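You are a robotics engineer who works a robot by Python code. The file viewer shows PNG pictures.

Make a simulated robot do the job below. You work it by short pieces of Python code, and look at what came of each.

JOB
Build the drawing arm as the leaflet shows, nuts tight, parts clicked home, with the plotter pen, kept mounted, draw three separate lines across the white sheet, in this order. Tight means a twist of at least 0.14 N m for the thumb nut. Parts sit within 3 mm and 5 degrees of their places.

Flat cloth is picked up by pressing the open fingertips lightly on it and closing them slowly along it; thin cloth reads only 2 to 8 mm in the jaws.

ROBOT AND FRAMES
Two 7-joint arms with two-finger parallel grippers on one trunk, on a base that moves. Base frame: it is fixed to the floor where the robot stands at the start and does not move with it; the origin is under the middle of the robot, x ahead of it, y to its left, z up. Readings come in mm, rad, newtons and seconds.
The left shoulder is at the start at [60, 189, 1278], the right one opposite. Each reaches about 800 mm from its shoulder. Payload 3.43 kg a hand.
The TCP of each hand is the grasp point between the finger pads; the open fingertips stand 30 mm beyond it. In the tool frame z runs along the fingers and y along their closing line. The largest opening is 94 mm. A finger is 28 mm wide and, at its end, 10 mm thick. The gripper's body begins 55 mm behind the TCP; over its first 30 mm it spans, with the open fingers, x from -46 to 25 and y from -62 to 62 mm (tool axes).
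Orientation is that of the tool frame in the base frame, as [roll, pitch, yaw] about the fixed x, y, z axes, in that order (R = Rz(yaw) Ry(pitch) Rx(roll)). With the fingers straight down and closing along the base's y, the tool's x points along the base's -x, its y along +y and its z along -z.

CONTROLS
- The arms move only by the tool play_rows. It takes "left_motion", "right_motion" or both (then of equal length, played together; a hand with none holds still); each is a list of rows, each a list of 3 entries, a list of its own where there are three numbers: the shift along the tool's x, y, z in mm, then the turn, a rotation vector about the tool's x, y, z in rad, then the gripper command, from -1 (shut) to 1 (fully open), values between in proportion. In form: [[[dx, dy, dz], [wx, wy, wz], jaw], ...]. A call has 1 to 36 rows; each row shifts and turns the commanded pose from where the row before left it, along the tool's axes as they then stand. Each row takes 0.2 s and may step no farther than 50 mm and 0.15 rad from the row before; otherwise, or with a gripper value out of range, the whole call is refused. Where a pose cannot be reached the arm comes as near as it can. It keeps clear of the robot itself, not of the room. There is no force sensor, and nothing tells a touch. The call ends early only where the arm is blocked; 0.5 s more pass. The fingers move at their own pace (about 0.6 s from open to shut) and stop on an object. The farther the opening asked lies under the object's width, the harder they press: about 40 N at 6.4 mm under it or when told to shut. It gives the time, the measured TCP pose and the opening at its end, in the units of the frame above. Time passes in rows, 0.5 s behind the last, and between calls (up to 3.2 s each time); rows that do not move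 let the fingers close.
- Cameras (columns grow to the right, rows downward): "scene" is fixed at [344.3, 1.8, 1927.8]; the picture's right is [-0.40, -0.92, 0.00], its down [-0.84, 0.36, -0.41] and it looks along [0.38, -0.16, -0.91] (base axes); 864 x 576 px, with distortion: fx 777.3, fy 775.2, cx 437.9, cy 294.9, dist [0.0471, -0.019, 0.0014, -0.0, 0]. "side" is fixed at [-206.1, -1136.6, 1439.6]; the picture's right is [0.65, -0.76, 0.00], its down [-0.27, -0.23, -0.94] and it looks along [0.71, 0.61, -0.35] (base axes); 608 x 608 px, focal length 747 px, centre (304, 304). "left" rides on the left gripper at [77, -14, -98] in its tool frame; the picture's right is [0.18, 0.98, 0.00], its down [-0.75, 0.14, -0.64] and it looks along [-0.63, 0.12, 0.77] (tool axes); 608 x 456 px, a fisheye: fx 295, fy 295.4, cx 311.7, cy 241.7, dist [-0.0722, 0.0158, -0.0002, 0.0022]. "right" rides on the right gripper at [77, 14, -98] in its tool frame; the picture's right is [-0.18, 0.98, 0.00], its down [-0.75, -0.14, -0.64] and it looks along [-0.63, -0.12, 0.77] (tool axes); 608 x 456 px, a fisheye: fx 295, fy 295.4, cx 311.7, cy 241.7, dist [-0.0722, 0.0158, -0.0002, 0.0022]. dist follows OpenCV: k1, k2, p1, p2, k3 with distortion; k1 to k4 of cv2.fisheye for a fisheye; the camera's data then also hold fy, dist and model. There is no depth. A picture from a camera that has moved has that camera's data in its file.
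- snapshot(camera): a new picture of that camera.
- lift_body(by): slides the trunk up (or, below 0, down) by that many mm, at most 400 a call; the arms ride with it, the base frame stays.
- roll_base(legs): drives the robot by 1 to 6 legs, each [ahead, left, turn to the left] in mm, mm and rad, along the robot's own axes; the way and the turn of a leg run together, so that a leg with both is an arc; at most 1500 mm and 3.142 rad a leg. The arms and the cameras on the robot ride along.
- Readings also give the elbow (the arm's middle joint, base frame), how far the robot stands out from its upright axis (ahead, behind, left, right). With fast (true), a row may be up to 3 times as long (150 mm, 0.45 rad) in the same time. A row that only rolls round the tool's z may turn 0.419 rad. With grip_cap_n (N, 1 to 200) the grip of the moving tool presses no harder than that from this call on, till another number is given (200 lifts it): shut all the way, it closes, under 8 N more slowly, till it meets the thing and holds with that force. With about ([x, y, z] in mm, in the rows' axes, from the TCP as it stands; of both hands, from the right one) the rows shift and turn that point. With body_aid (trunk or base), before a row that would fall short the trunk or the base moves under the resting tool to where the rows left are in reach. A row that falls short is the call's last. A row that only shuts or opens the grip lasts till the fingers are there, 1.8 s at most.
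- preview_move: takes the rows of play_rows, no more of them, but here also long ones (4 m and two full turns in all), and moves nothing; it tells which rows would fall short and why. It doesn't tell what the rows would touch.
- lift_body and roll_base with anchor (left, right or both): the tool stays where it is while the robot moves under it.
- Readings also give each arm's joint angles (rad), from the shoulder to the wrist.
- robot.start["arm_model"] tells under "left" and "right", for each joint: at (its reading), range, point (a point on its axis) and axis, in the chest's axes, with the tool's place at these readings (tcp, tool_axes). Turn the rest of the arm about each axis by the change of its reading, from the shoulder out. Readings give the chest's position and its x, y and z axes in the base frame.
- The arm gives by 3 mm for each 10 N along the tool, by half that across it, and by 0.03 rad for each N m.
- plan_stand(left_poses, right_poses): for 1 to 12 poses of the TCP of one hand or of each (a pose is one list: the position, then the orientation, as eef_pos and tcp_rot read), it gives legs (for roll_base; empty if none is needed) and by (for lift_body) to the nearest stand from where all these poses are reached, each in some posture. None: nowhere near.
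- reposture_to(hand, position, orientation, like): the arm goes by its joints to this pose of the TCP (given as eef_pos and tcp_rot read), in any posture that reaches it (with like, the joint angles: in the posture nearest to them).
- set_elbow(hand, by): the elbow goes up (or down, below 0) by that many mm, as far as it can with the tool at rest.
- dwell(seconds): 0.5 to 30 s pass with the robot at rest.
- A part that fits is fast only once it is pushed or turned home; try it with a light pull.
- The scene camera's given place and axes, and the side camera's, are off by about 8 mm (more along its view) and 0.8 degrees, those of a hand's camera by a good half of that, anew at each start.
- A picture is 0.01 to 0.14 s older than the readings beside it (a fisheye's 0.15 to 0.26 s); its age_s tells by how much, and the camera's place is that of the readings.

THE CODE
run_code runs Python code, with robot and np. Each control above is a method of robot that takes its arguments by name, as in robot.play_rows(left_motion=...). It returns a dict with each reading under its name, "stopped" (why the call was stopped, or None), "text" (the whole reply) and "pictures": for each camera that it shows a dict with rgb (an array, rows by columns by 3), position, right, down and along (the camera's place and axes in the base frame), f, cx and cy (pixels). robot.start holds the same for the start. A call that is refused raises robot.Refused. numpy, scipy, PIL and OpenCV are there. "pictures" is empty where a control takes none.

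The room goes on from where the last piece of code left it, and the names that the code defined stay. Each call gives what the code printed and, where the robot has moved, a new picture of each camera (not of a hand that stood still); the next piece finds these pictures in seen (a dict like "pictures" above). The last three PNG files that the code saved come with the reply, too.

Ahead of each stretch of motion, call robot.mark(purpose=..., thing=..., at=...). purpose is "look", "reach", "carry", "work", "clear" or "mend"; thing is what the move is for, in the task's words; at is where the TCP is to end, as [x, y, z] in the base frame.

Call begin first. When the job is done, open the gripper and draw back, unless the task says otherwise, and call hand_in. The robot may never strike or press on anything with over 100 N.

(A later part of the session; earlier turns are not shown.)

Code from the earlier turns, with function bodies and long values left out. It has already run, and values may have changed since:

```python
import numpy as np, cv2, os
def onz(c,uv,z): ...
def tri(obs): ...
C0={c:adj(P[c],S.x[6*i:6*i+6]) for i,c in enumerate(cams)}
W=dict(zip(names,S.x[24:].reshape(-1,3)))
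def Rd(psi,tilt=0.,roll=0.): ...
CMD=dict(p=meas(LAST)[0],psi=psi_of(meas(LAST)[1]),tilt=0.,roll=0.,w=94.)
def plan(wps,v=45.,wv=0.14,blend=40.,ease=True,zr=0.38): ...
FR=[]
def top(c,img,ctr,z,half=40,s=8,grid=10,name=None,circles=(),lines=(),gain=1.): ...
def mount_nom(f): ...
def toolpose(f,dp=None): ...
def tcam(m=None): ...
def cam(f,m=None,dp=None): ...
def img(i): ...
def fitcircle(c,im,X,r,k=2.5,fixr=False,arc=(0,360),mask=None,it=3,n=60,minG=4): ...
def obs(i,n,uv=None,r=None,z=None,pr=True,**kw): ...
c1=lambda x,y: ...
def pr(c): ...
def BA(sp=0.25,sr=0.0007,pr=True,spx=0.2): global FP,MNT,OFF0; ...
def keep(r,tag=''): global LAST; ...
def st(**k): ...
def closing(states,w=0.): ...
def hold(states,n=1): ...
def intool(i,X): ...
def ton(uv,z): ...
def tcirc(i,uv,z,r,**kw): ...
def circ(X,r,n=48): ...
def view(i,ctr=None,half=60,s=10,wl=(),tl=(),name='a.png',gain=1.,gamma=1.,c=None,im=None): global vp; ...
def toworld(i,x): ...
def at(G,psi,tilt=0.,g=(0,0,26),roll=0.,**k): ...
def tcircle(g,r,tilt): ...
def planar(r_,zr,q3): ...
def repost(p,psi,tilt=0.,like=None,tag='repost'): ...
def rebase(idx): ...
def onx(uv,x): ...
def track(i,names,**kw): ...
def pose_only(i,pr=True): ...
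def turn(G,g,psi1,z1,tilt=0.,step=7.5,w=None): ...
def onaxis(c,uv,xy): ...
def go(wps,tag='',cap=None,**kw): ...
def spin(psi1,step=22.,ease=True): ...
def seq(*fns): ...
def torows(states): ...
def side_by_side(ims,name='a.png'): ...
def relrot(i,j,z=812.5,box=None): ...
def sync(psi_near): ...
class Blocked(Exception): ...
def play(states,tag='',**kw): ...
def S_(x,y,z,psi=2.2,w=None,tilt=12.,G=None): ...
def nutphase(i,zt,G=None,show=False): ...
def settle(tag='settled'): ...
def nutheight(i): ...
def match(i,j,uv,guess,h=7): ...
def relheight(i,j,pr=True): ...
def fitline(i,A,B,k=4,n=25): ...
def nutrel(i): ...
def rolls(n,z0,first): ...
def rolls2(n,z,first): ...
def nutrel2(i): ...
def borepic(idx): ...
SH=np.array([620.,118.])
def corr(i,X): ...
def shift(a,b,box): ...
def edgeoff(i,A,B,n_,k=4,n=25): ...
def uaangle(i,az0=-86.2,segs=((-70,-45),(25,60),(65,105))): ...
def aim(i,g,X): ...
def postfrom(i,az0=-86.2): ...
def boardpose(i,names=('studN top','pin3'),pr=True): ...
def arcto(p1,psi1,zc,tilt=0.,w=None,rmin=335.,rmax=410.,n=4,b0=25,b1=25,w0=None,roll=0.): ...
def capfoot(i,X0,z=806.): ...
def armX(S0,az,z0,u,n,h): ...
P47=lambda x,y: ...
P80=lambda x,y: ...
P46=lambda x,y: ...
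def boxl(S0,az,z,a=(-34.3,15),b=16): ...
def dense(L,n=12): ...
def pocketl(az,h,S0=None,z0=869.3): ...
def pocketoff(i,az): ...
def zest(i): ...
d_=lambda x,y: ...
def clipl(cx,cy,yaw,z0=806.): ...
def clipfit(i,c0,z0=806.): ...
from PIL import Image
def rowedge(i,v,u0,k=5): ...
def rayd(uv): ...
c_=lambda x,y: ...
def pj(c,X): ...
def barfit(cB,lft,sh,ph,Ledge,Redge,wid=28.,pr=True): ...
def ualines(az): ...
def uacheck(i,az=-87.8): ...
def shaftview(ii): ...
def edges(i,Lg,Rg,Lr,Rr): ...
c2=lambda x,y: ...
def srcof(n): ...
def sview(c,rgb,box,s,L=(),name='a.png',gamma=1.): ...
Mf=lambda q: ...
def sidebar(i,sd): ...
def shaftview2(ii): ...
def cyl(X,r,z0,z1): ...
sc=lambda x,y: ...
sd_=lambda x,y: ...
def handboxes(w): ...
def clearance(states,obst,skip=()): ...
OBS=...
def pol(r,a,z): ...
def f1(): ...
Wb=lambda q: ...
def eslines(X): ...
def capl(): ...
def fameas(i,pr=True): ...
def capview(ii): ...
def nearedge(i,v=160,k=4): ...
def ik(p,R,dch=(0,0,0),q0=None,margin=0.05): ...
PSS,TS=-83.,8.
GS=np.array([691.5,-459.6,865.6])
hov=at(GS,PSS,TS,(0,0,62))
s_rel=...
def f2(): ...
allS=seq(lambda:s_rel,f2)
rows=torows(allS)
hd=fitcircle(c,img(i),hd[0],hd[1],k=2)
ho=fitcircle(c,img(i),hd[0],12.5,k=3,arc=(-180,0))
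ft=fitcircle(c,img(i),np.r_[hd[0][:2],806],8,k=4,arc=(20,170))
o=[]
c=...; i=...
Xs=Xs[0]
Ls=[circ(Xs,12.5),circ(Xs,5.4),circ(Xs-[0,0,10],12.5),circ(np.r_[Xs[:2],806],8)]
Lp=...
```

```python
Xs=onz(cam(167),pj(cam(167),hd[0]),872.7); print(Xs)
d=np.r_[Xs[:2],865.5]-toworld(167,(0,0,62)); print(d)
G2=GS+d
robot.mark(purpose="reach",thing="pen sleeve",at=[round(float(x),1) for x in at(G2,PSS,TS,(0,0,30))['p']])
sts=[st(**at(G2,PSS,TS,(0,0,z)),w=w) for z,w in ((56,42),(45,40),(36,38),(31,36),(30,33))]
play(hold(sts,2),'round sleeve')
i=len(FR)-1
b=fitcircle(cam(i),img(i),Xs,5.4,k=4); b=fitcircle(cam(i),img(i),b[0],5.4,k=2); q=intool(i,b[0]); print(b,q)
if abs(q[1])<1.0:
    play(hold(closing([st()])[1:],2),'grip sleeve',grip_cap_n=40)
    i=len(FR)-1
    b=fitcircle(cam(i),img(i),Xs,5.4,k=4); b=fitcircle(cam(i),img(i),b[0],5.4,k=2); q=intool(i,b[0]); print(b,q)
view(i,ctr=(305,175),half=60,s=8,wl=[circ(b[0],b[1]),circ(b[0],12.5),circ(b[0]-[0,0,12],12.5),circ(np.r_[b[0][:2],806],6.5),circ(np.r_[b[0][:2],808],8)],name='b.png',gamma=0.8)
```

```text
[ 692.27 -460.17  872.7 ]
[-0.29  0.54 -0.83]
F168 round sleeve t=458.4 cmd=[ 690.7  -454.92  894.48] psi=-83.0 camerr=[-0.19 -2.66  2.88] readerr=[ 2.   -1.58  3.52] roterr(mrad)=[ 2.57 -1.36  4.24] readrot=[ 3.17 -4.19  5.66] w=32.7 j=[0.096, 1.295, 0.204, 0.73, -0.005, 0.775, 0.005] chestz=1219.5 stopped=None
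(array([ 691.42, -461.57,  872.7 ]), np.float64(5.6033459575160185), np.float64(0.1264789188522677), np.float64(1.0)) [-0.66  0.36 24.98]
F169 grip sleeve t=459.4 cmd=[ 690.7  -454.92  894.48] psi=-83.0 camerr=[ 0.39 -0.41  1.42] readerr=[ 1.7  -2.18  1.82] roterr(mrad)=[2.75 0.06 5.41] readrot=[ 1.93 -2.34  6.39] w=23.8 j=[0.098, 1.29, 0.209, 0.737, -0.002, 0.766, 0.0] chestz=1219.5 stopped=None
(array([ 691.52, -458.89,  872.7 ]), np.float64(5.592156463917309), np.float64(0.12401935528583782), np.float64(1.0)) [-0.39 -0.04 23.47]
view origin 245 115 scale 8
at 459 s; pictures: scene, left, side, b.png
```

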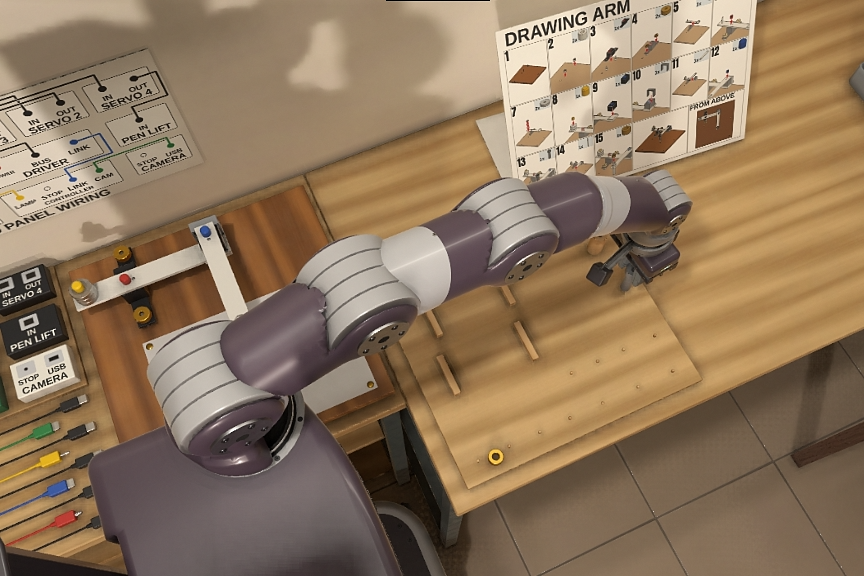

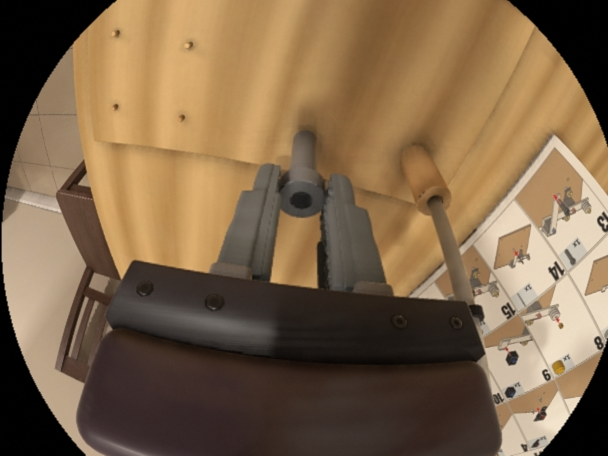

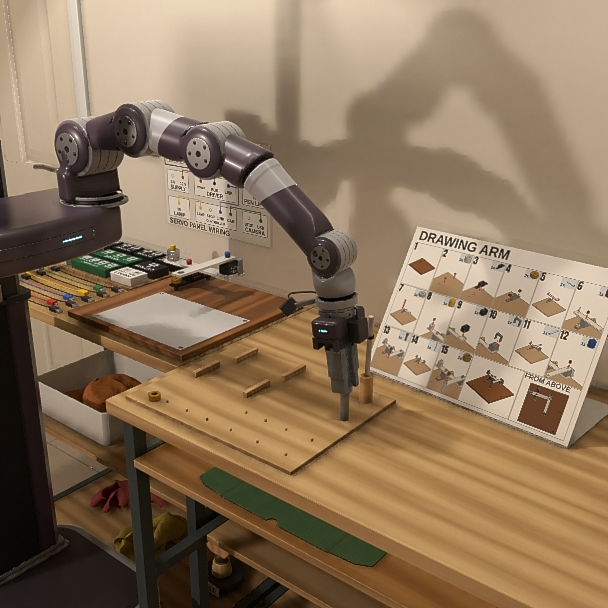

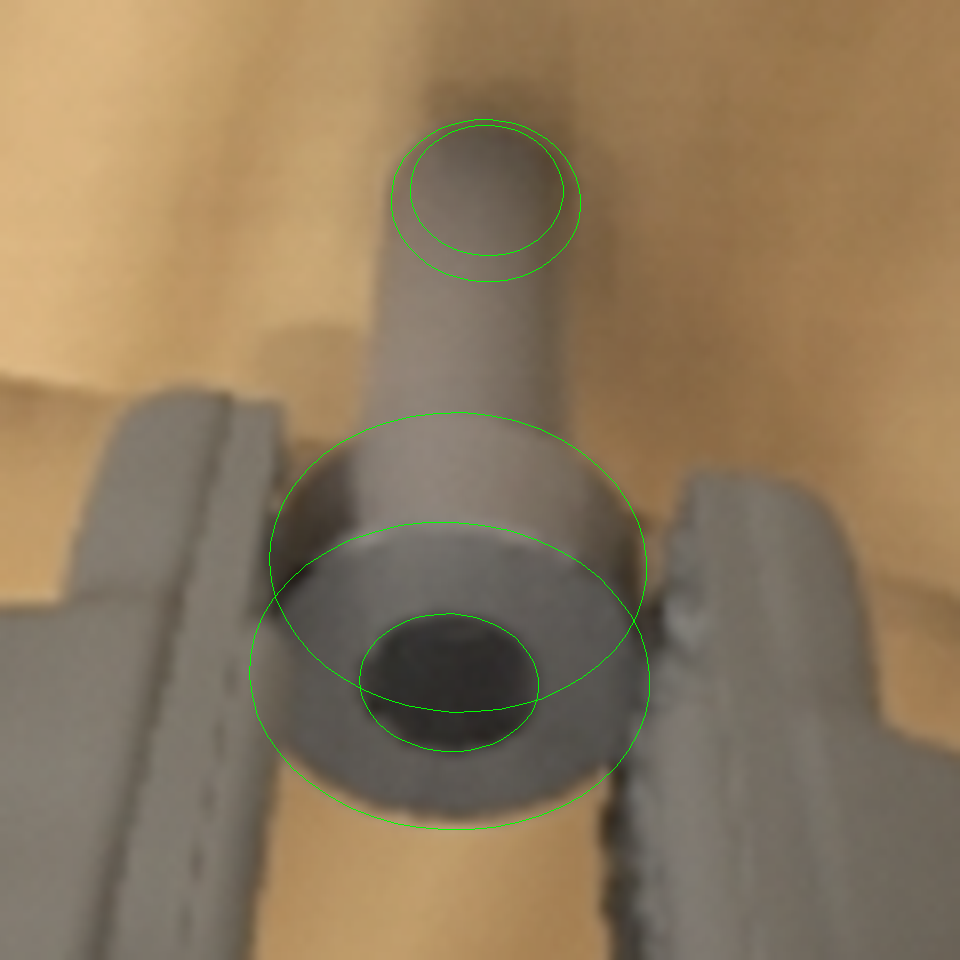

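```python
for i in (76,77,78,79): print(i,FR[i]['tag'],np.round(FR[i]['p']),FR[i]['r']['left_joint angles'],FR[i]['r']['chest position'][2],FR[i]['cmd']['psi'],FR[i]['cmd']['tilt'])
gS=intool(169,b[0]); aS=toolpose(FR[169])[1].T@np.array([0,0,-1.]); print(gS,aS)
for dx in (-110,-130):
    for nm,p,ps,tl in (('hole',(817,115,945),-88,8),('hole hi',(817,115,1030),-88,8),('collar',(523,-160,842),-90,0),('draw',(785,118,975),0,0),('draw2',(785,250,975),0,0),('pen hi',(817,130,1100),-88,16),('pen lift',(765,-440,1025),-65,16),('collar hi',(817,106,1030),0,0)):
        print(dx,nm,ik(np.array(p,float),Rd(ps,tl),(dx,-3,0)))
```

```text
76 ua swung [964. 238. 893.] [1.878, 0.768, 0.417, 1.737, -0.014, 0.216, -1.85] 1214.7 -87.8 0.0
77 over red cap [ 526. -126.  866.] [-0.398, 0.763, 0.52, 2.028, 0.007, -0.166, 0.194] 1217.0 -100.0 0.0
78 grip red cap [ 527. -127.  842.] [-0.391, 0.838, 0.545, 1.969, 0.005, -0.213, 0.188] 1217.0 -100.0 0.0
79 red cap over shaft [962. 245. 936.] [1.901, 0.66, 0.393, 1.791, -0.002, 0.295, -0.096] 1215.0 15.0 0.0
[-0.39 -0.04 23.47] [ 0.14 -0.    0.99]
-110 hole (np.float64(0.0), array([ 1.63,  0.13,  1.13,  1.54,  0.39,  0.37, -1.99]))
-110 hole hi (np.float64(0.0), array([ 1.63,  0.09,  0.73,  1.86,  0.3 ,  0.49, -1.89]))
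-110 collar (np.float64(0.0), array([ 0.01,  0.7 ,  0.79,  1.73,  0.03, -0.08, -0.07]))
-110 draw (np.float64(0.0), array([ 1.55,  0.29,  0.63,  2.05, -0.01,  0.17,  0.  ]))
-110 draw2 (np.float64(0.0), array([ 2.  ,  0.35,  0.6 ,  1.94, -0.  ,  0.25, -0.45]))
-110 pen hi (np.float64(0.0), array([ 1.77,  0.  ,  0.59,  1.89,  0.4 ,  0.75, -2.07]))
-110 pen lift (np.float64(0.0), array([ 0.4 ,  1.07,  0.13,  0.86, -0.01,  0.8 ,  0.01]))
-110 collar hi (np.float64(0.0), array([ 1.51,  0.22,  0.51,  2.  , -0.  ,  0.41,  0.04]))
-130 hole (np.float64(0.0), array([ 1.63,  0.23,  1.03,  1.52,  0.37,  0.39, -1.97]))
-130 hole hi (np.float64(0.0), array([ 1.62,  0.16,  0.68,  1.81,  0.28,  0.51, -1.87]))
-130 collar (np.float64(0.0), array([ 0.08,  0.7 ,  0.78,  1.73,  0.03, -0.08, -0.15]))
-130 draw (np.float64(0.0), array([ 1.55,  0.33,  0.61,  1.98, -0.01,  0.22,  0.  ]))
-130 draw2 (np.float64(0.0), array([ 1.97,  0.38,  0.58,  1.88, -0.  ,  0.3 , -0.43]))
-130 pen hi (np.float64(0.0), array([ 1.75,  0.07,  0.57,  1.82,  0.4 ,  0.77, -2.05]))
-130 pen lift (np.float64(0.0), array([ 0.43,  1.13,  0.1 ,  0.8 ,  0.  ,  0.84, -0.03]))
-130 collar hi (np.float64(0.0), array([ 1.51,  0.26,  0.5 ,  1.93, -0.  ,  0.45,  0.03]))
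at 459 s; pictures: none, as the robot has not moved
```

```python
gSf=gS+66.7*aS
PSH=-88.
tg=at([936.8,109.0,944.],PSH,TS,gSf)
wps=[dict(p=CMD['p']+[-1,4,40],b=25),dict(p=np.array([712,-330,985.]),b=100),dict(p=pol(400,-48,1030),psi=-86,b=150),dict(p=pol(335,-18,1040),psi=PSH,b=100),dict(p=tg['p'])]
sts=hold(plan(wps),1)
OB2={k:OBS[k] for k in ('pen','ring','stand')}
print(len(sts),clearance([np.r_[s[:6],24] for s in sts],OB2))
print(np.round([s[:3]+Rd(*s[3:6])@gSf for s in sts]))
pv=robot.preview_move(left_motion=torows(sts))['text']; print(pv)
if 'every row is in reach' in pv:
    robot.mark(purpose="carry",thing="pen sleeve",at=[round(float(x),1) for x in tg['p']+[-120,-3.3,0]])
    play(sts,'sleeve over forearm')
    r=robot.roll_base(legs=[[0,-120,0]])
    print(r['text'])
    CMD['p']=CMD['p']+[-120,-3.3,0]
    keep(r,'base back')
```

```text
18 {'pen': (np.float64(27.8), 0.25, 4), 'ring': (np.float64(41.8), 0.75, 2), 'stand': (np.float64(57.3), 0.0, 0)}
[[ 691. -456.  827.]
 [ 695. -427.  856.]
 [ 703. -386.  873.]
 [ 719. -348.  888.]
 [ 744. -313.  901.]
 [ 774. -282.  911.]
 [ 806. -253.  919.]
 [ 838. -222.  927.]
 [ 865. -188.  934.]
 [ 888. -150.  940.]
 [ 906. -110.  944.]
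 [ 918.  -67.  946.]
 [ 928.  -24.  948.]
 [ 935.   20.  948.]
 [ 938.   65.  947.]
 [ 937.   96.  945.]
 [ 937.  109.  944.]
 [ 937.  109.  944.]]
every row is in reach
F170 sleeve over forearm t=463.9 cmd=[ 936.72  112.83 1033.89] psi=-88.0 camerr=[ 0.3  -1.98  0.49] readerr=[ 2.08 -1.33  1.11] roterr(mrad)=[-0.33 -0.75  7.13] readrot=[-2.31 -1.67  6.52] w=23.7 j=[1.613, 0.094, 0.745, 1.796, 0.286, 0.525, -1.852] chestz=1220.1 stopped=None
t: 465.6
left_eef_pos: [814.9, 107.6, 1035.6]
left_tcp_rot: [3.138, 0.143, 1.612]
left_width: 23.7
left_joint angles: [1.613, 0.091, 0.747, 1.799, 0.286, 0.525, -1.852]
left_elbow: [654.0, 121.4, 1461.7]
right_eef_pos: [42.1, -149.3, 1073.4]
right_tcp_rot: [3.139, -0.003, 1.601]
right_width: 94.0
right_joint angles: [0.332, -0.115, 0.672, 2.047, 0.002, 0.538, -0.332]
right_elbow: [97.8, 11.9, 1494.3]
trunk travel left (down, up): [-792.0, 198.0]
robot x, y, heading: [310.7, 168.0, -1.54]
stands out: [361.0, 264.0, 555.0, 337.0]
chest position: [306.8, 167.6, 1219.7]
chest axes: [[0.0303, -0.9995, -0.0001], [0.9995, 0.0303, 0.0009], [-0.0009, -0.0001, 1.0]]
F171 base back t=465.6 cmd=[ 816.72  109.53 1033.89] psi=-88.0 camerr=[-1.75 -2.22  1.39] readerr=[-1.82 -1.93  1.71] roterr(mrad)=[-2.1  -3.12  7.68] readrot=[-3.24 -3.68  6.8 ] w=23.7 j=[1.613, 0.091, 0.747, 1.799, 0.286, 0.525, -1.852] chestz=1219.7 stopped=None
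at 466 s; pictures: scene, right, left, side
```

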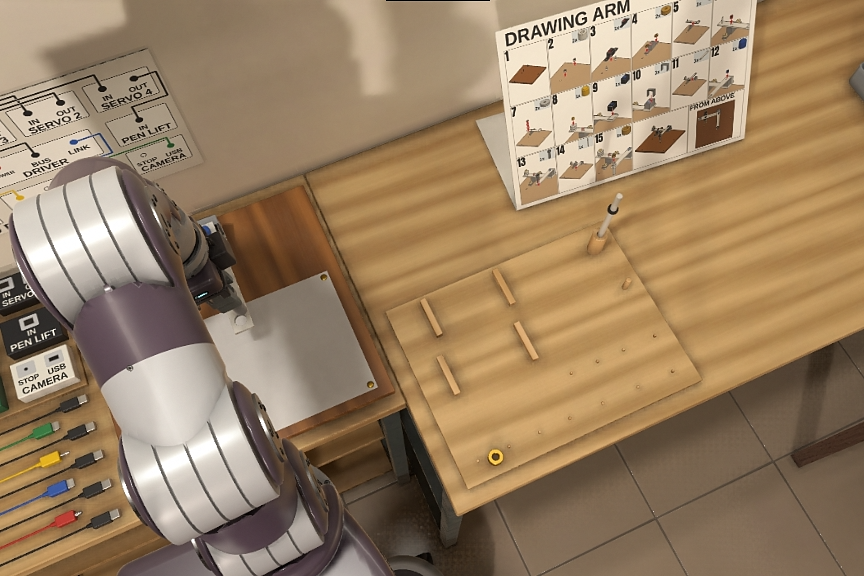

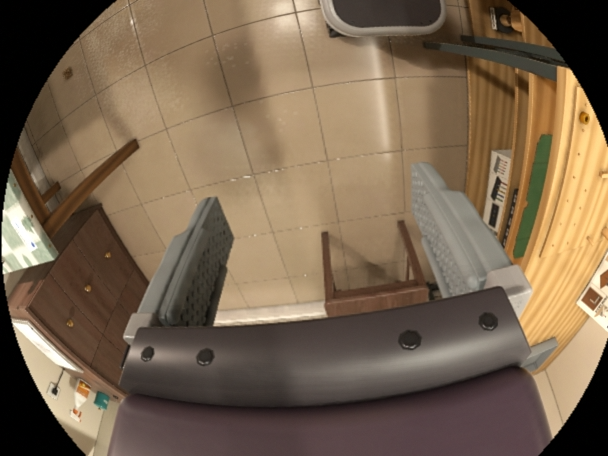

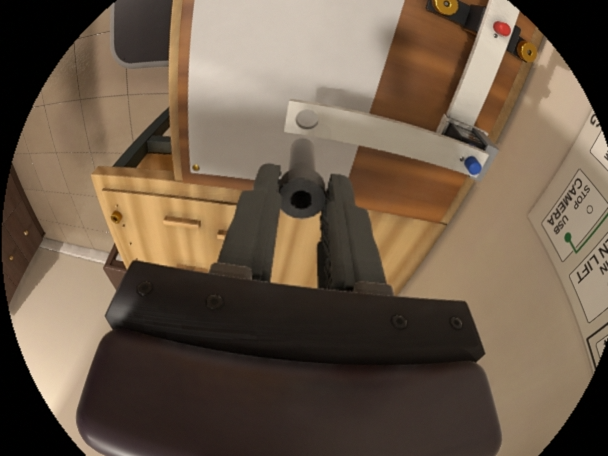

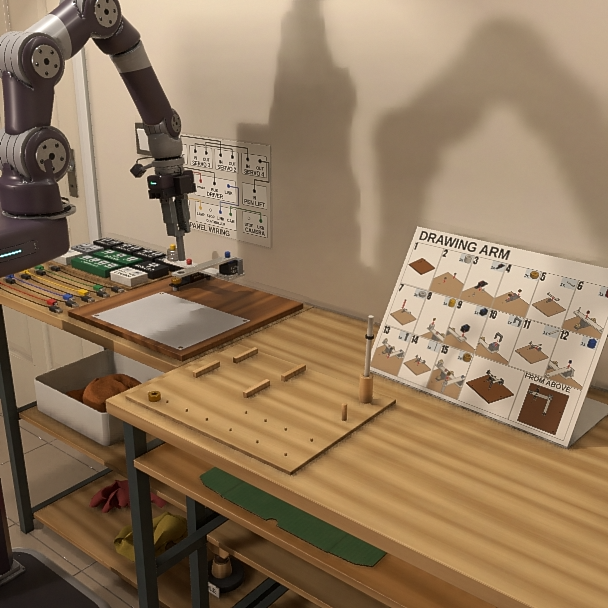

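```python
def sleevel(top,ax):
    ax=ax/np.linalg.norm(ax); e1=np.cross([0,1,0],ax); e1/=np.linalg.norm(e1); e2=np.cross(ax,e1)
    cc=lambda h,r_: np.array([top+h*ax+r_*(np.cos(a)*e1+np.sin(a)*e2) for a in np.linspace(0,2*np.pi,48)])
    return [cc(0,5.5),cc(0.5,12.3),cc(11.5,12.3),cc(66.7,6.6),cc(64.7,8)]
ims=[]
for i in (169,171):
    view(i,ctr=(303,170),half=55,s=8,tl=sleevel(gS,aS),name='a.png',gamma=0.8); ims.append(Image.open('a.png').copy())
im=Image.new('RGB',(1760,880))
for k,I in enumerate(ims): im.paste(I,(880*k,0))
im.save('a.png')
L=cyl(np.array([771.6,-447.3]),11.5,806,854)+[circ(np.array([770,-450,969.5]),4.5),circ(np.array([691.5,-459.4,806]),4),circ(np.array([691.5,-459.4,836]),4)]
a=sview(C0['scene'],seen['scene']['rgb'],(570,185,660,300),7,L,'b.png')
b_=sview(C0['side'],seen['side']['rgb'],(320,305,400,430),7,L,'b.png')
im=Image.new('RGB',(630+560,875)); im.paste(a,(0,0)); im.paste(b_,(630,0)); im.save('b.png')
```

```text
view origin 248 115 scale 8
view origin 248 115 scale 8
at 466 s; pictures: a.png, b.png
```

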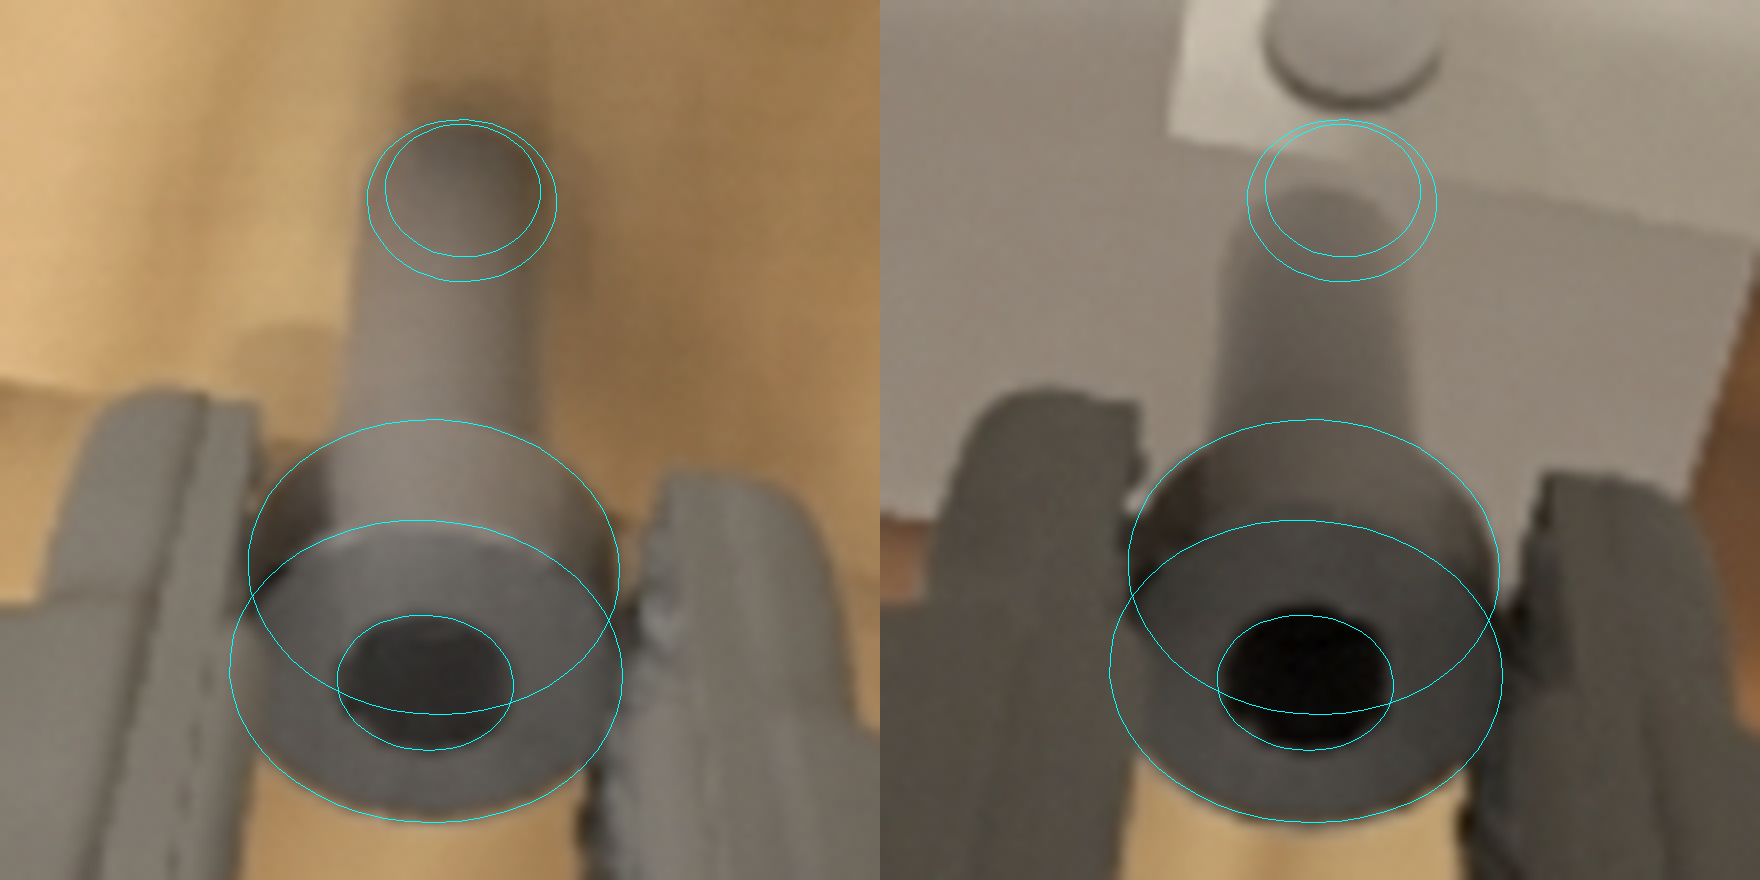

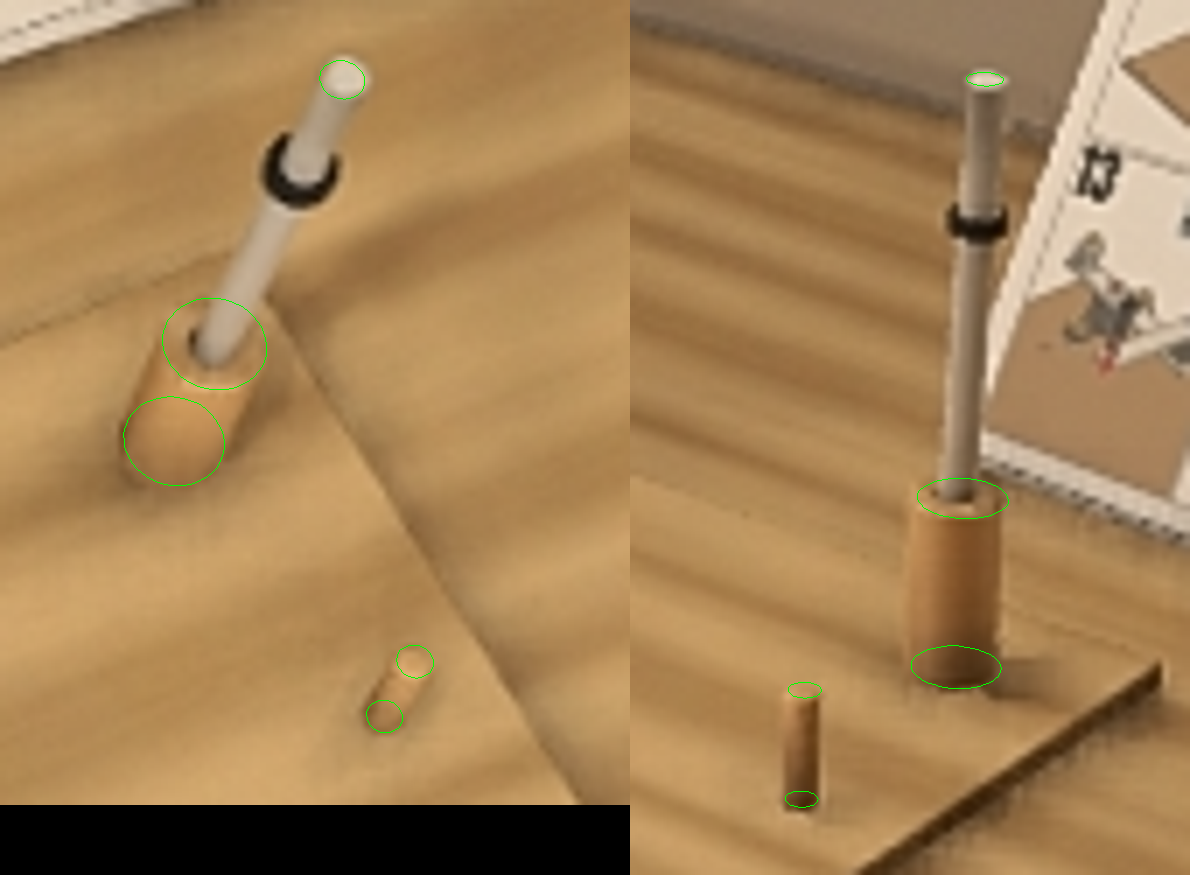

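```python
def tubefit(i,top,ax0,hs=(30,38,46,54,60),r_=8.,k=3):
    "lateral silhouette offsets along the tube (px) and the foot's front edge"
    tc_=tcam(); o=np.array(tc_['position']); out=[]
    ax=ax0/np.linalg.norm(ax0)
    for h in hs:
        Cc=top+h*ax; nn=np.cross(ax,Cc-o); nn/=np.linalg.norm(nn); row=[]
        for sg in (-1,1):
            X=Cc+sg*r_*nn; uv=pj(tc_,X); t=pj(tc_,X+0.1*nn)-uv; sc_=np.linalg.norm(t)/0.1; t/=np.linalg.norm(t)
            e,g=edges(img(i),uv[None],t[None],k); row.append(float((e[0]-uv)@t/sc_))
        out.append((h,round((row[0]+row[1])/2*np.sign(nn[1]),2),round(r_+(row[1]-row[0])/2,2)))
    e1=np.cross([0,1,0],ax); e1/=np.linalg.norm(e1)
    X=top+66.2*ax+6.9*e1; uv=pj(tc_,X); t=pj(tc_,X+0.1*e1)-uv; sc_=np.linalg.norm(t)/0.1; t/=np.linalg.norm(t)
    uvs=np.array([pj(tc_,top+66.2*ax+6.9*(np.cos(a)*e1+np.sin(a)*np.cross(ax,e1))) for a in (-.3,-.15,0,.15,.3)])
    e,g=edges(img(i),uvs,np.tile(t,(5,1)),k)
    return out,np.round((e-uvs)@t/sc_,2)
print(169,tubefit(169,gS,aS))
tb=tcirc(171,(301,199.5),23.47,5.5,k=3); print(tb)
top2=tb[0]; ax2=np.array([0.035,-0.005,1.]); ax2/=np.linalg.norm(ax2)
print(171,tubefit(171,top2,ax2)); print(170,tubefit(170,top2,ax2))
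view(171,ctr=(303,160),half=62,s=8,tl=sleevel(top2,ax2),name='a.png',gamma=1.0,gain=1.4)
c=cam(171)
bh=fitcircle(c,img(171),onz(c,(307,119),914),8.55,k=3); print('big hole',bh)
print('foot',toworld(171,top2+66.7*ax2))
print('pin1',fitcircle(c,img(171),onz(c,(196,167),812.55),5.3,k=2),W['pin1'])
```

```text
169 ([(30, np.float64(-0.33), 7.53), (38, np.float64(-0.64), 7.36), (46, np.float64(-0.7), 7.53), (54, np.float64(-0.65), 7.92), (60, np.float64(-0.46), 7.88)], array([0.1 , 0.19, 0.1 , 0.1 , 0.1 ]))
(array([-0.04, -0.04, 23.47]), np.float64(5.335615216392147), np.float64(0.13029415510513104), np.float64(1.0))
171 ([(30, np.float64(-0.22), 8.22), (38, np.float64(-0.49), 7.58), (46, np.float64(-0.55), 7.53), (54, np.float64(-0.9), 7.59), (60, np.float64(-1.05), 7.87)], array([ 0.  , -0.28, -0.28, -0.28, -0.38]))
170 ([(30, np.float64(0.44), 7.78), (38, np.float64(-0.46), 8.23), (46, np.float64(-0.39), 8.16), (54, np.float64(-0.74), 8.0), (60, np.float64(-0.92), 8.08)], array([ 0.38, -0.09,  1.98, -0.19, -0.38]))
view origin 241 98 scale 8
big hole (array([815.02, 104.2 , 914.  ]), np.float64(8.865098066218348), np.float64(0.12347483104195103), np.float64(0.9333333333333333))
foot [815.32  96.84 945.74]
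pin1 (array([689.49, -35.09, 812.55]), np.float64(5.381290767156669), np.float64(0.11447417227981606), np.float64(1.0)) [692.57 -32.72 812.58]
at 466 s; pictures: a.png
```

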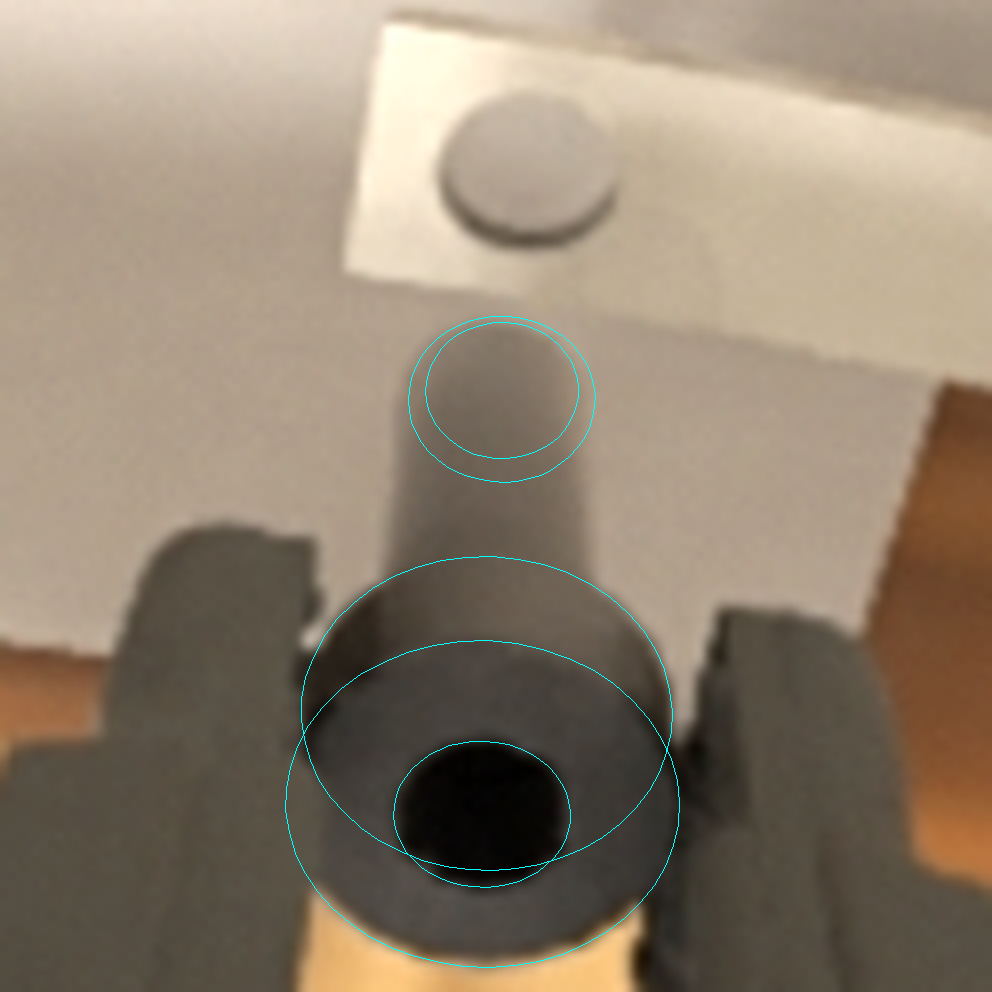

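```python
SH=SH+np.array([-122.5,-3.7])
ax2=np.array([0.030,-0.021,1.]); ax2/=np.linalg.norm(ax2)
gSf=top2+66.7*ax2
TS2,RS2=1.7,-1.0
f0=CMD['p']+CMD['R']@gSf; f1_=np.array([816.5,107.15,917.5]); print(f0)
sts=[st(**at(np.r_[f0[:2]+(f1_[:2]-f0[:2])*u,f0[2]+(f1_[2]-f0[2])*t],PSH,TS+(TS2-TS)*u,gSf,RS2*u)) for t,u in ((0.1,0.2),(0.35,0.55),(0.62,0.85),(0.85,1),(0.97,1),(1,1))]
robot.mark(purpose="carry",thing="pen sleeve",at=[round(float(x),1) for x in sts[-1][:3]])
play(hold(sts,3),'sleeve near')
i=len(FR)-1
def barl(B,z=914.,az=2.06):
    u=np.array([np.cos(np.radians(az)),np.sin(np.radians(az)),0]); n=np.array([-u[1],u[0],0]); B=np.r_[B[:2],z]
    return [dense([B+166*u+14*n,B-16*u+14*n,B-16*u-14*n,B+166*u-14*n]),circ(B,8.55),circ(B+150*u+[0,0,12],7)]
view(i,ctr=(303,150),half=45,s=11,tl=sleevel(top2,ax2),wl=barl(np.array([815,104.3])),name='a.png',gain=1.3)
print('foot',toworld(i,gSf))
```

```text
[815.65  98.89 944.37]
F172 sleeve near t=467.5 cmd=[ 816.34  107.86 1007.66] psi=-88.0 camerr=[-1.32 -1.82  1.01] readerr=[ 0.06 -2.46  1.74] roterr(mrad)=[ 0.42 -0.68  3.53] readrot=[-3.28 -1.26  6.33] w=23.7 j=[1.536, 0.145, 0.763, 1.808, 0.075, 0.407, -1.593] chestz=1219.3 stopped=None
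view origin 258 105 scale 11
foot [815.24 105.37 918.51]
at 468 s; pictures: scene, left, side, a.png
```

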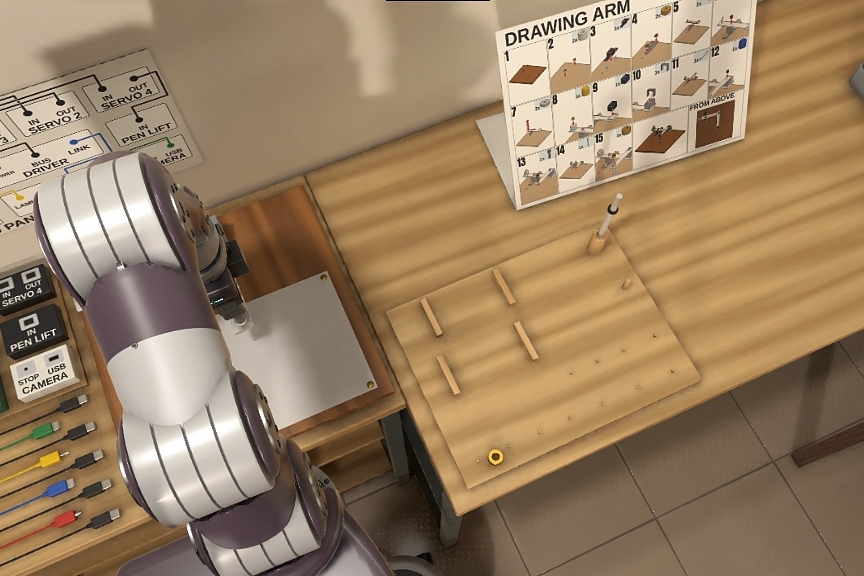

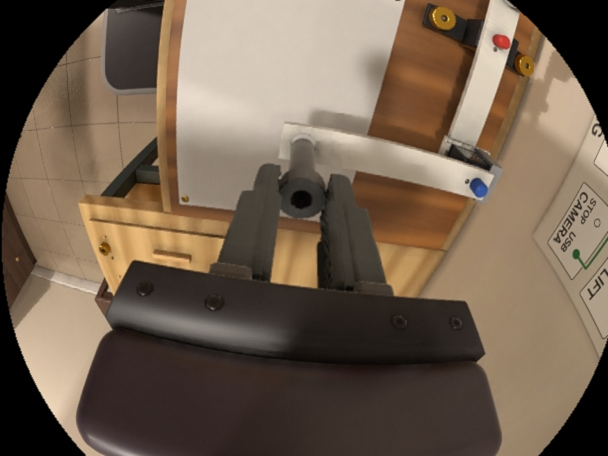

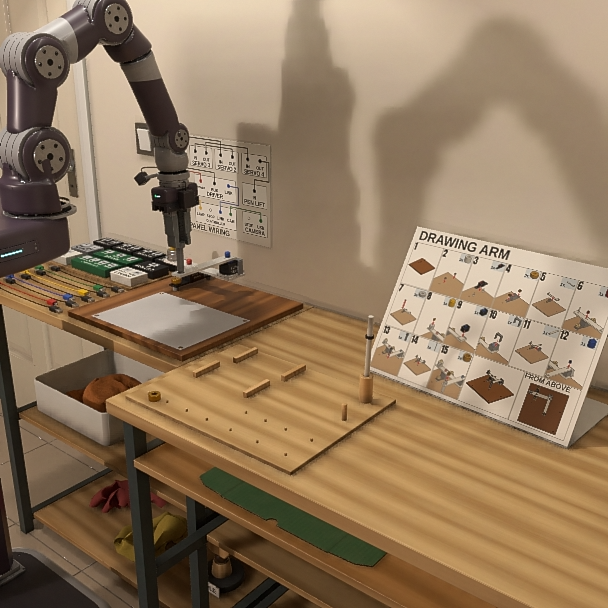

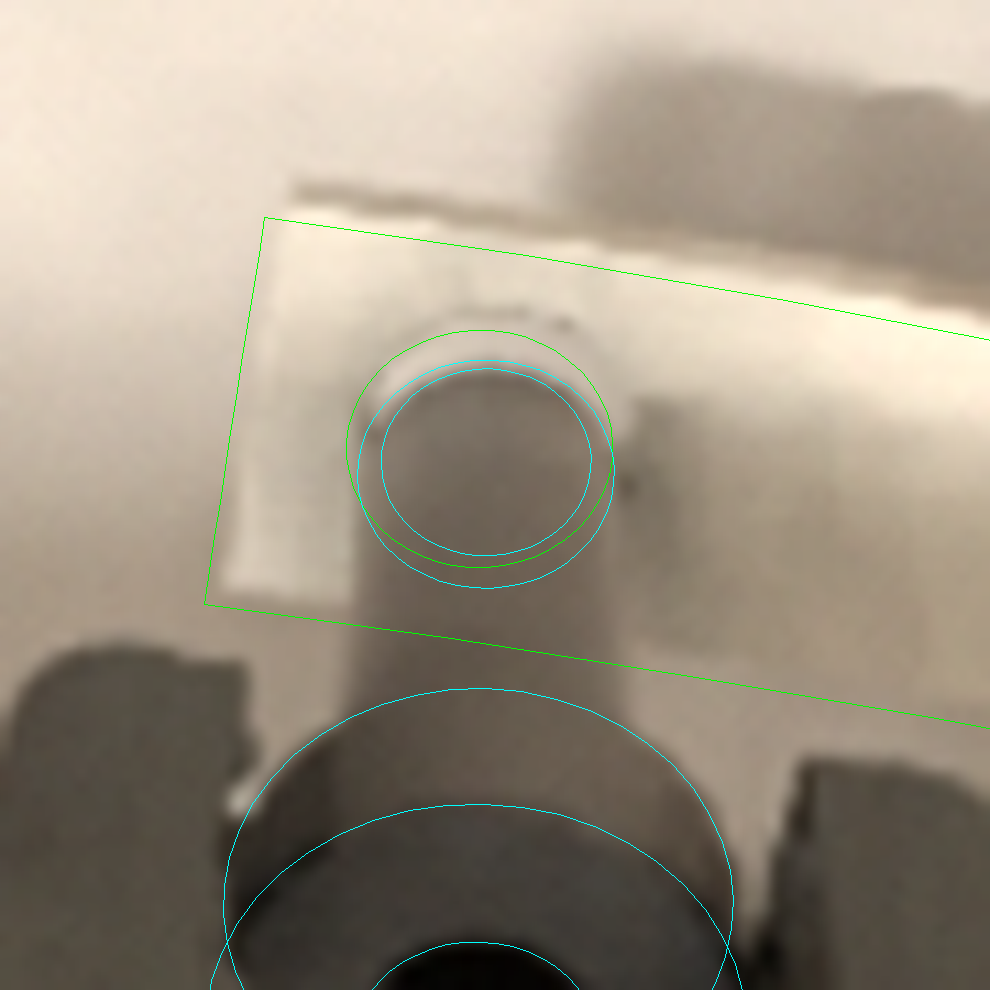

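```python
FX=np.array([817.25,107.9])
robot.mark(purpose="carry",thing="pen sleeve",at=[round(float(x),1) for x in at([*FX,862],PSH,TS2,gSf,RS2)['p']])
sts=[st(**at([*FX,z],PSH,TS2,gSf,RS2)) for z in (916.5,914,911,908.5)]
play(hold(sts,2),'sleeve started')
i=len(FR)-1
ez=((toolpose(FR[i])[0][2]-CMD['p'][2])+(FR[i]['p'][2]-CMD['p'][2]))/2-1.3; print('z err',ez)
view(i,ctr=(303,160),half=45,s=8,tl=sleevel(top2,ax2),wl=barl(np.array([816,105.4])),name='a.png',gain=1.3)
if ez<1.8:
    sts=[st(**at([*FX,z],PSH,TS2,gSf,RS2)) for z in (903,893,882,872,866,863.5)]
    play(hold(sts,2),'sleeve down')
    i=len(FR)-1
    view(i,ctr=(303,175),half=55,s=8,tl=sleevel(top2,ax2),wl=barl(np.array([816,105.4])),name='b.png',gain=1.3)
```

```text
F173 sleeve started t=468.8 cmd=[817.09 108.61 998.66] psi=-88.0 camerr=[-0.24 -1.15  0.88] readerr=[ 0.81 -2.41  1.54] roterr(mrad)=[-0.42 -0.89  3.6 ] readrot=[-3.28 -1.26  6.33] w=23.7 j=[1.539, 0.169, 0.777, 1.792, 0.08, 0.384, -1.604] chestz=1219.3 stopped=None
z err -0.08895302952622619
view origin 258 115 scale 8
F174 sleeve down t=470.5 cmd=[817.09 108.61 953.66] psi=-88.0 camerr=[ 0.75 -2.43  0.4 ] readerr=[ 0.01 -3.51  0.94] roterr(mrad)=[ 0.55 -1.    4.66] readrot=[-3.28 -1.26  6.33] w=23.7 j=[1.536, 0.284, 0.838, 1.726, 0.112, 0.272, -1.632] chestz=1219.3 stopped=None
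view origin 248 120 scale 8
at 471 s; pictures: scene, left, side, a.png, b.png
```

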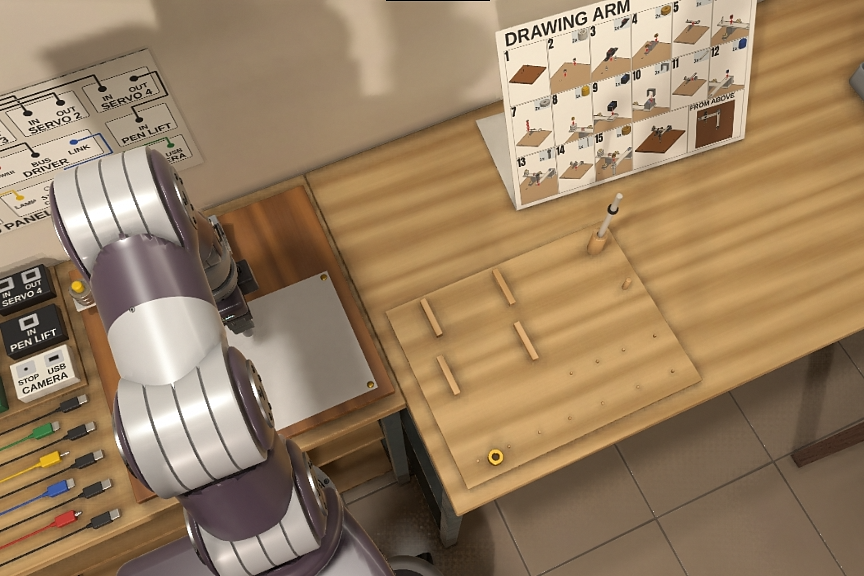

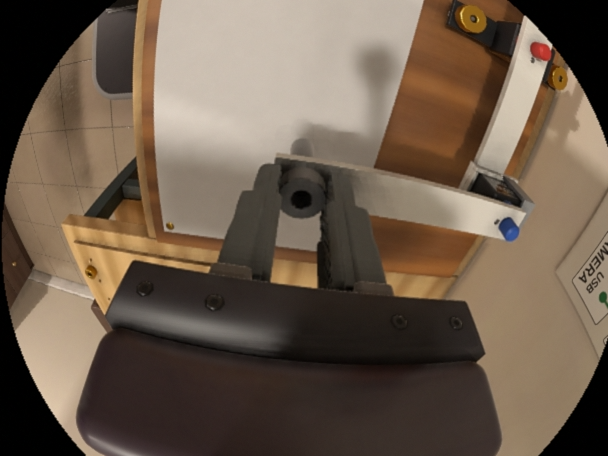

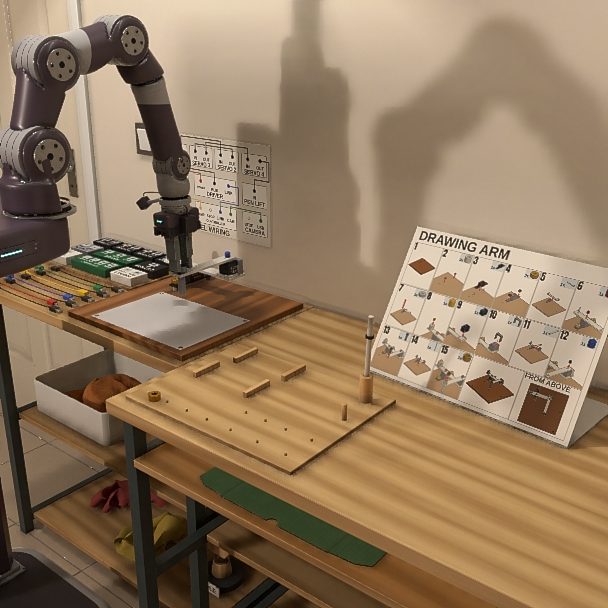

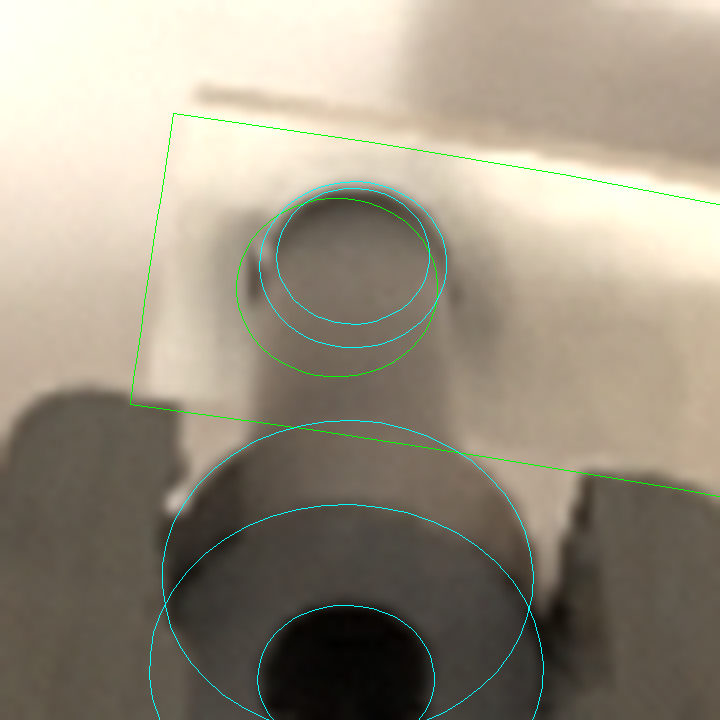

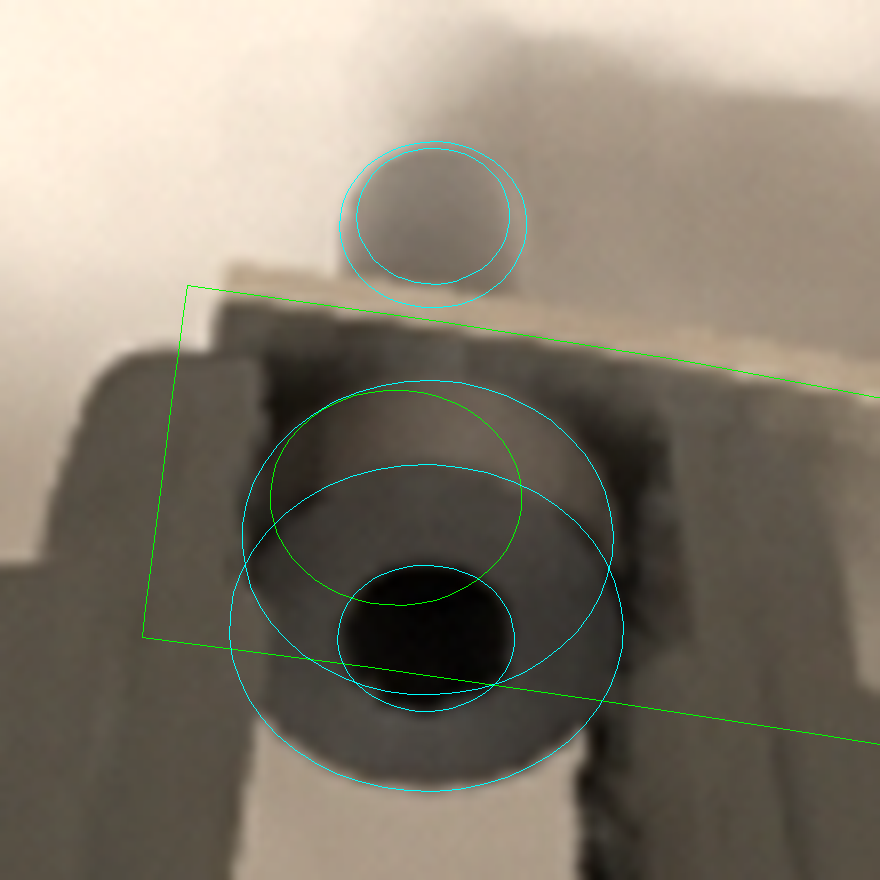

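```python
robot.mark(purpose="work",thing="pen sleeve",at=[round(float(x),1) for x in at([*FX,859],PSH,TS2,gSf,RS2)['p']])
sts=[st(**at([*FX,z],PSH,TS2,gSf,RS2)) for z in (862,860,858,856,854,852.3)]
play(hold(sts,3),'sleeve pressed')
i=len(FR)-1
def nearedge2(i,k=5):
    return [round(float(edges(img(i),np.array([[u,v]]),np.array([[0,1.]]),k)[0][0,1]),2) for u,v in ((285,161.),(295,162.),(312,165.),(322,166.5))]
def slview(ii):
    ims=[]
    for i in ii:
        view(i,ctr=(303,175),half=40,s=7,tl=sleevel(top2,ax2)[:1]+sleevel(top2,ax2)[3:4],name='b.png',gain=1.3); ims.append(Image.open('b.png').copy())
    im=Image.new('RGB',(560*len(ims),560))
    for k,I in enumerate(ims): im.paste(I,(560*k,0))
    im.save('b.png')
print(nearedge2(174),nearedge2(i))
slview((174,i))
sd=robot.snapshot(camera='side')['pictures']['side']['rgb']
sview(C0['side'],sd,(150,235,260,305),10,barl(np.array([818,106])))
```

```text
F175 sleeve pressed t=472.4 cmd=[817.09 108.61 942.46] psi=-88.0 camerr=[ 0.32 -2.62  4.91] readerr=[ 1.31 -1.41  6.34] roterr(mrad)=[ 0.89 -7.88  3.61] readrot=[-1.03 -8.18  3.54] w=23.7 j=[1.536, 0.302, 0.846, 1.712, 0.117, 0.255, -1.639] chestz=1219.5 stopped=None
[158.0, 159.25, 161.62, 163.12] [161.25, 162.88, 165.25, 166.88]
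view origin 263 135 scale 7
view origin 263 135 scale 7
at 472 s; pictures: scene, left, side, b.png, a.png
```

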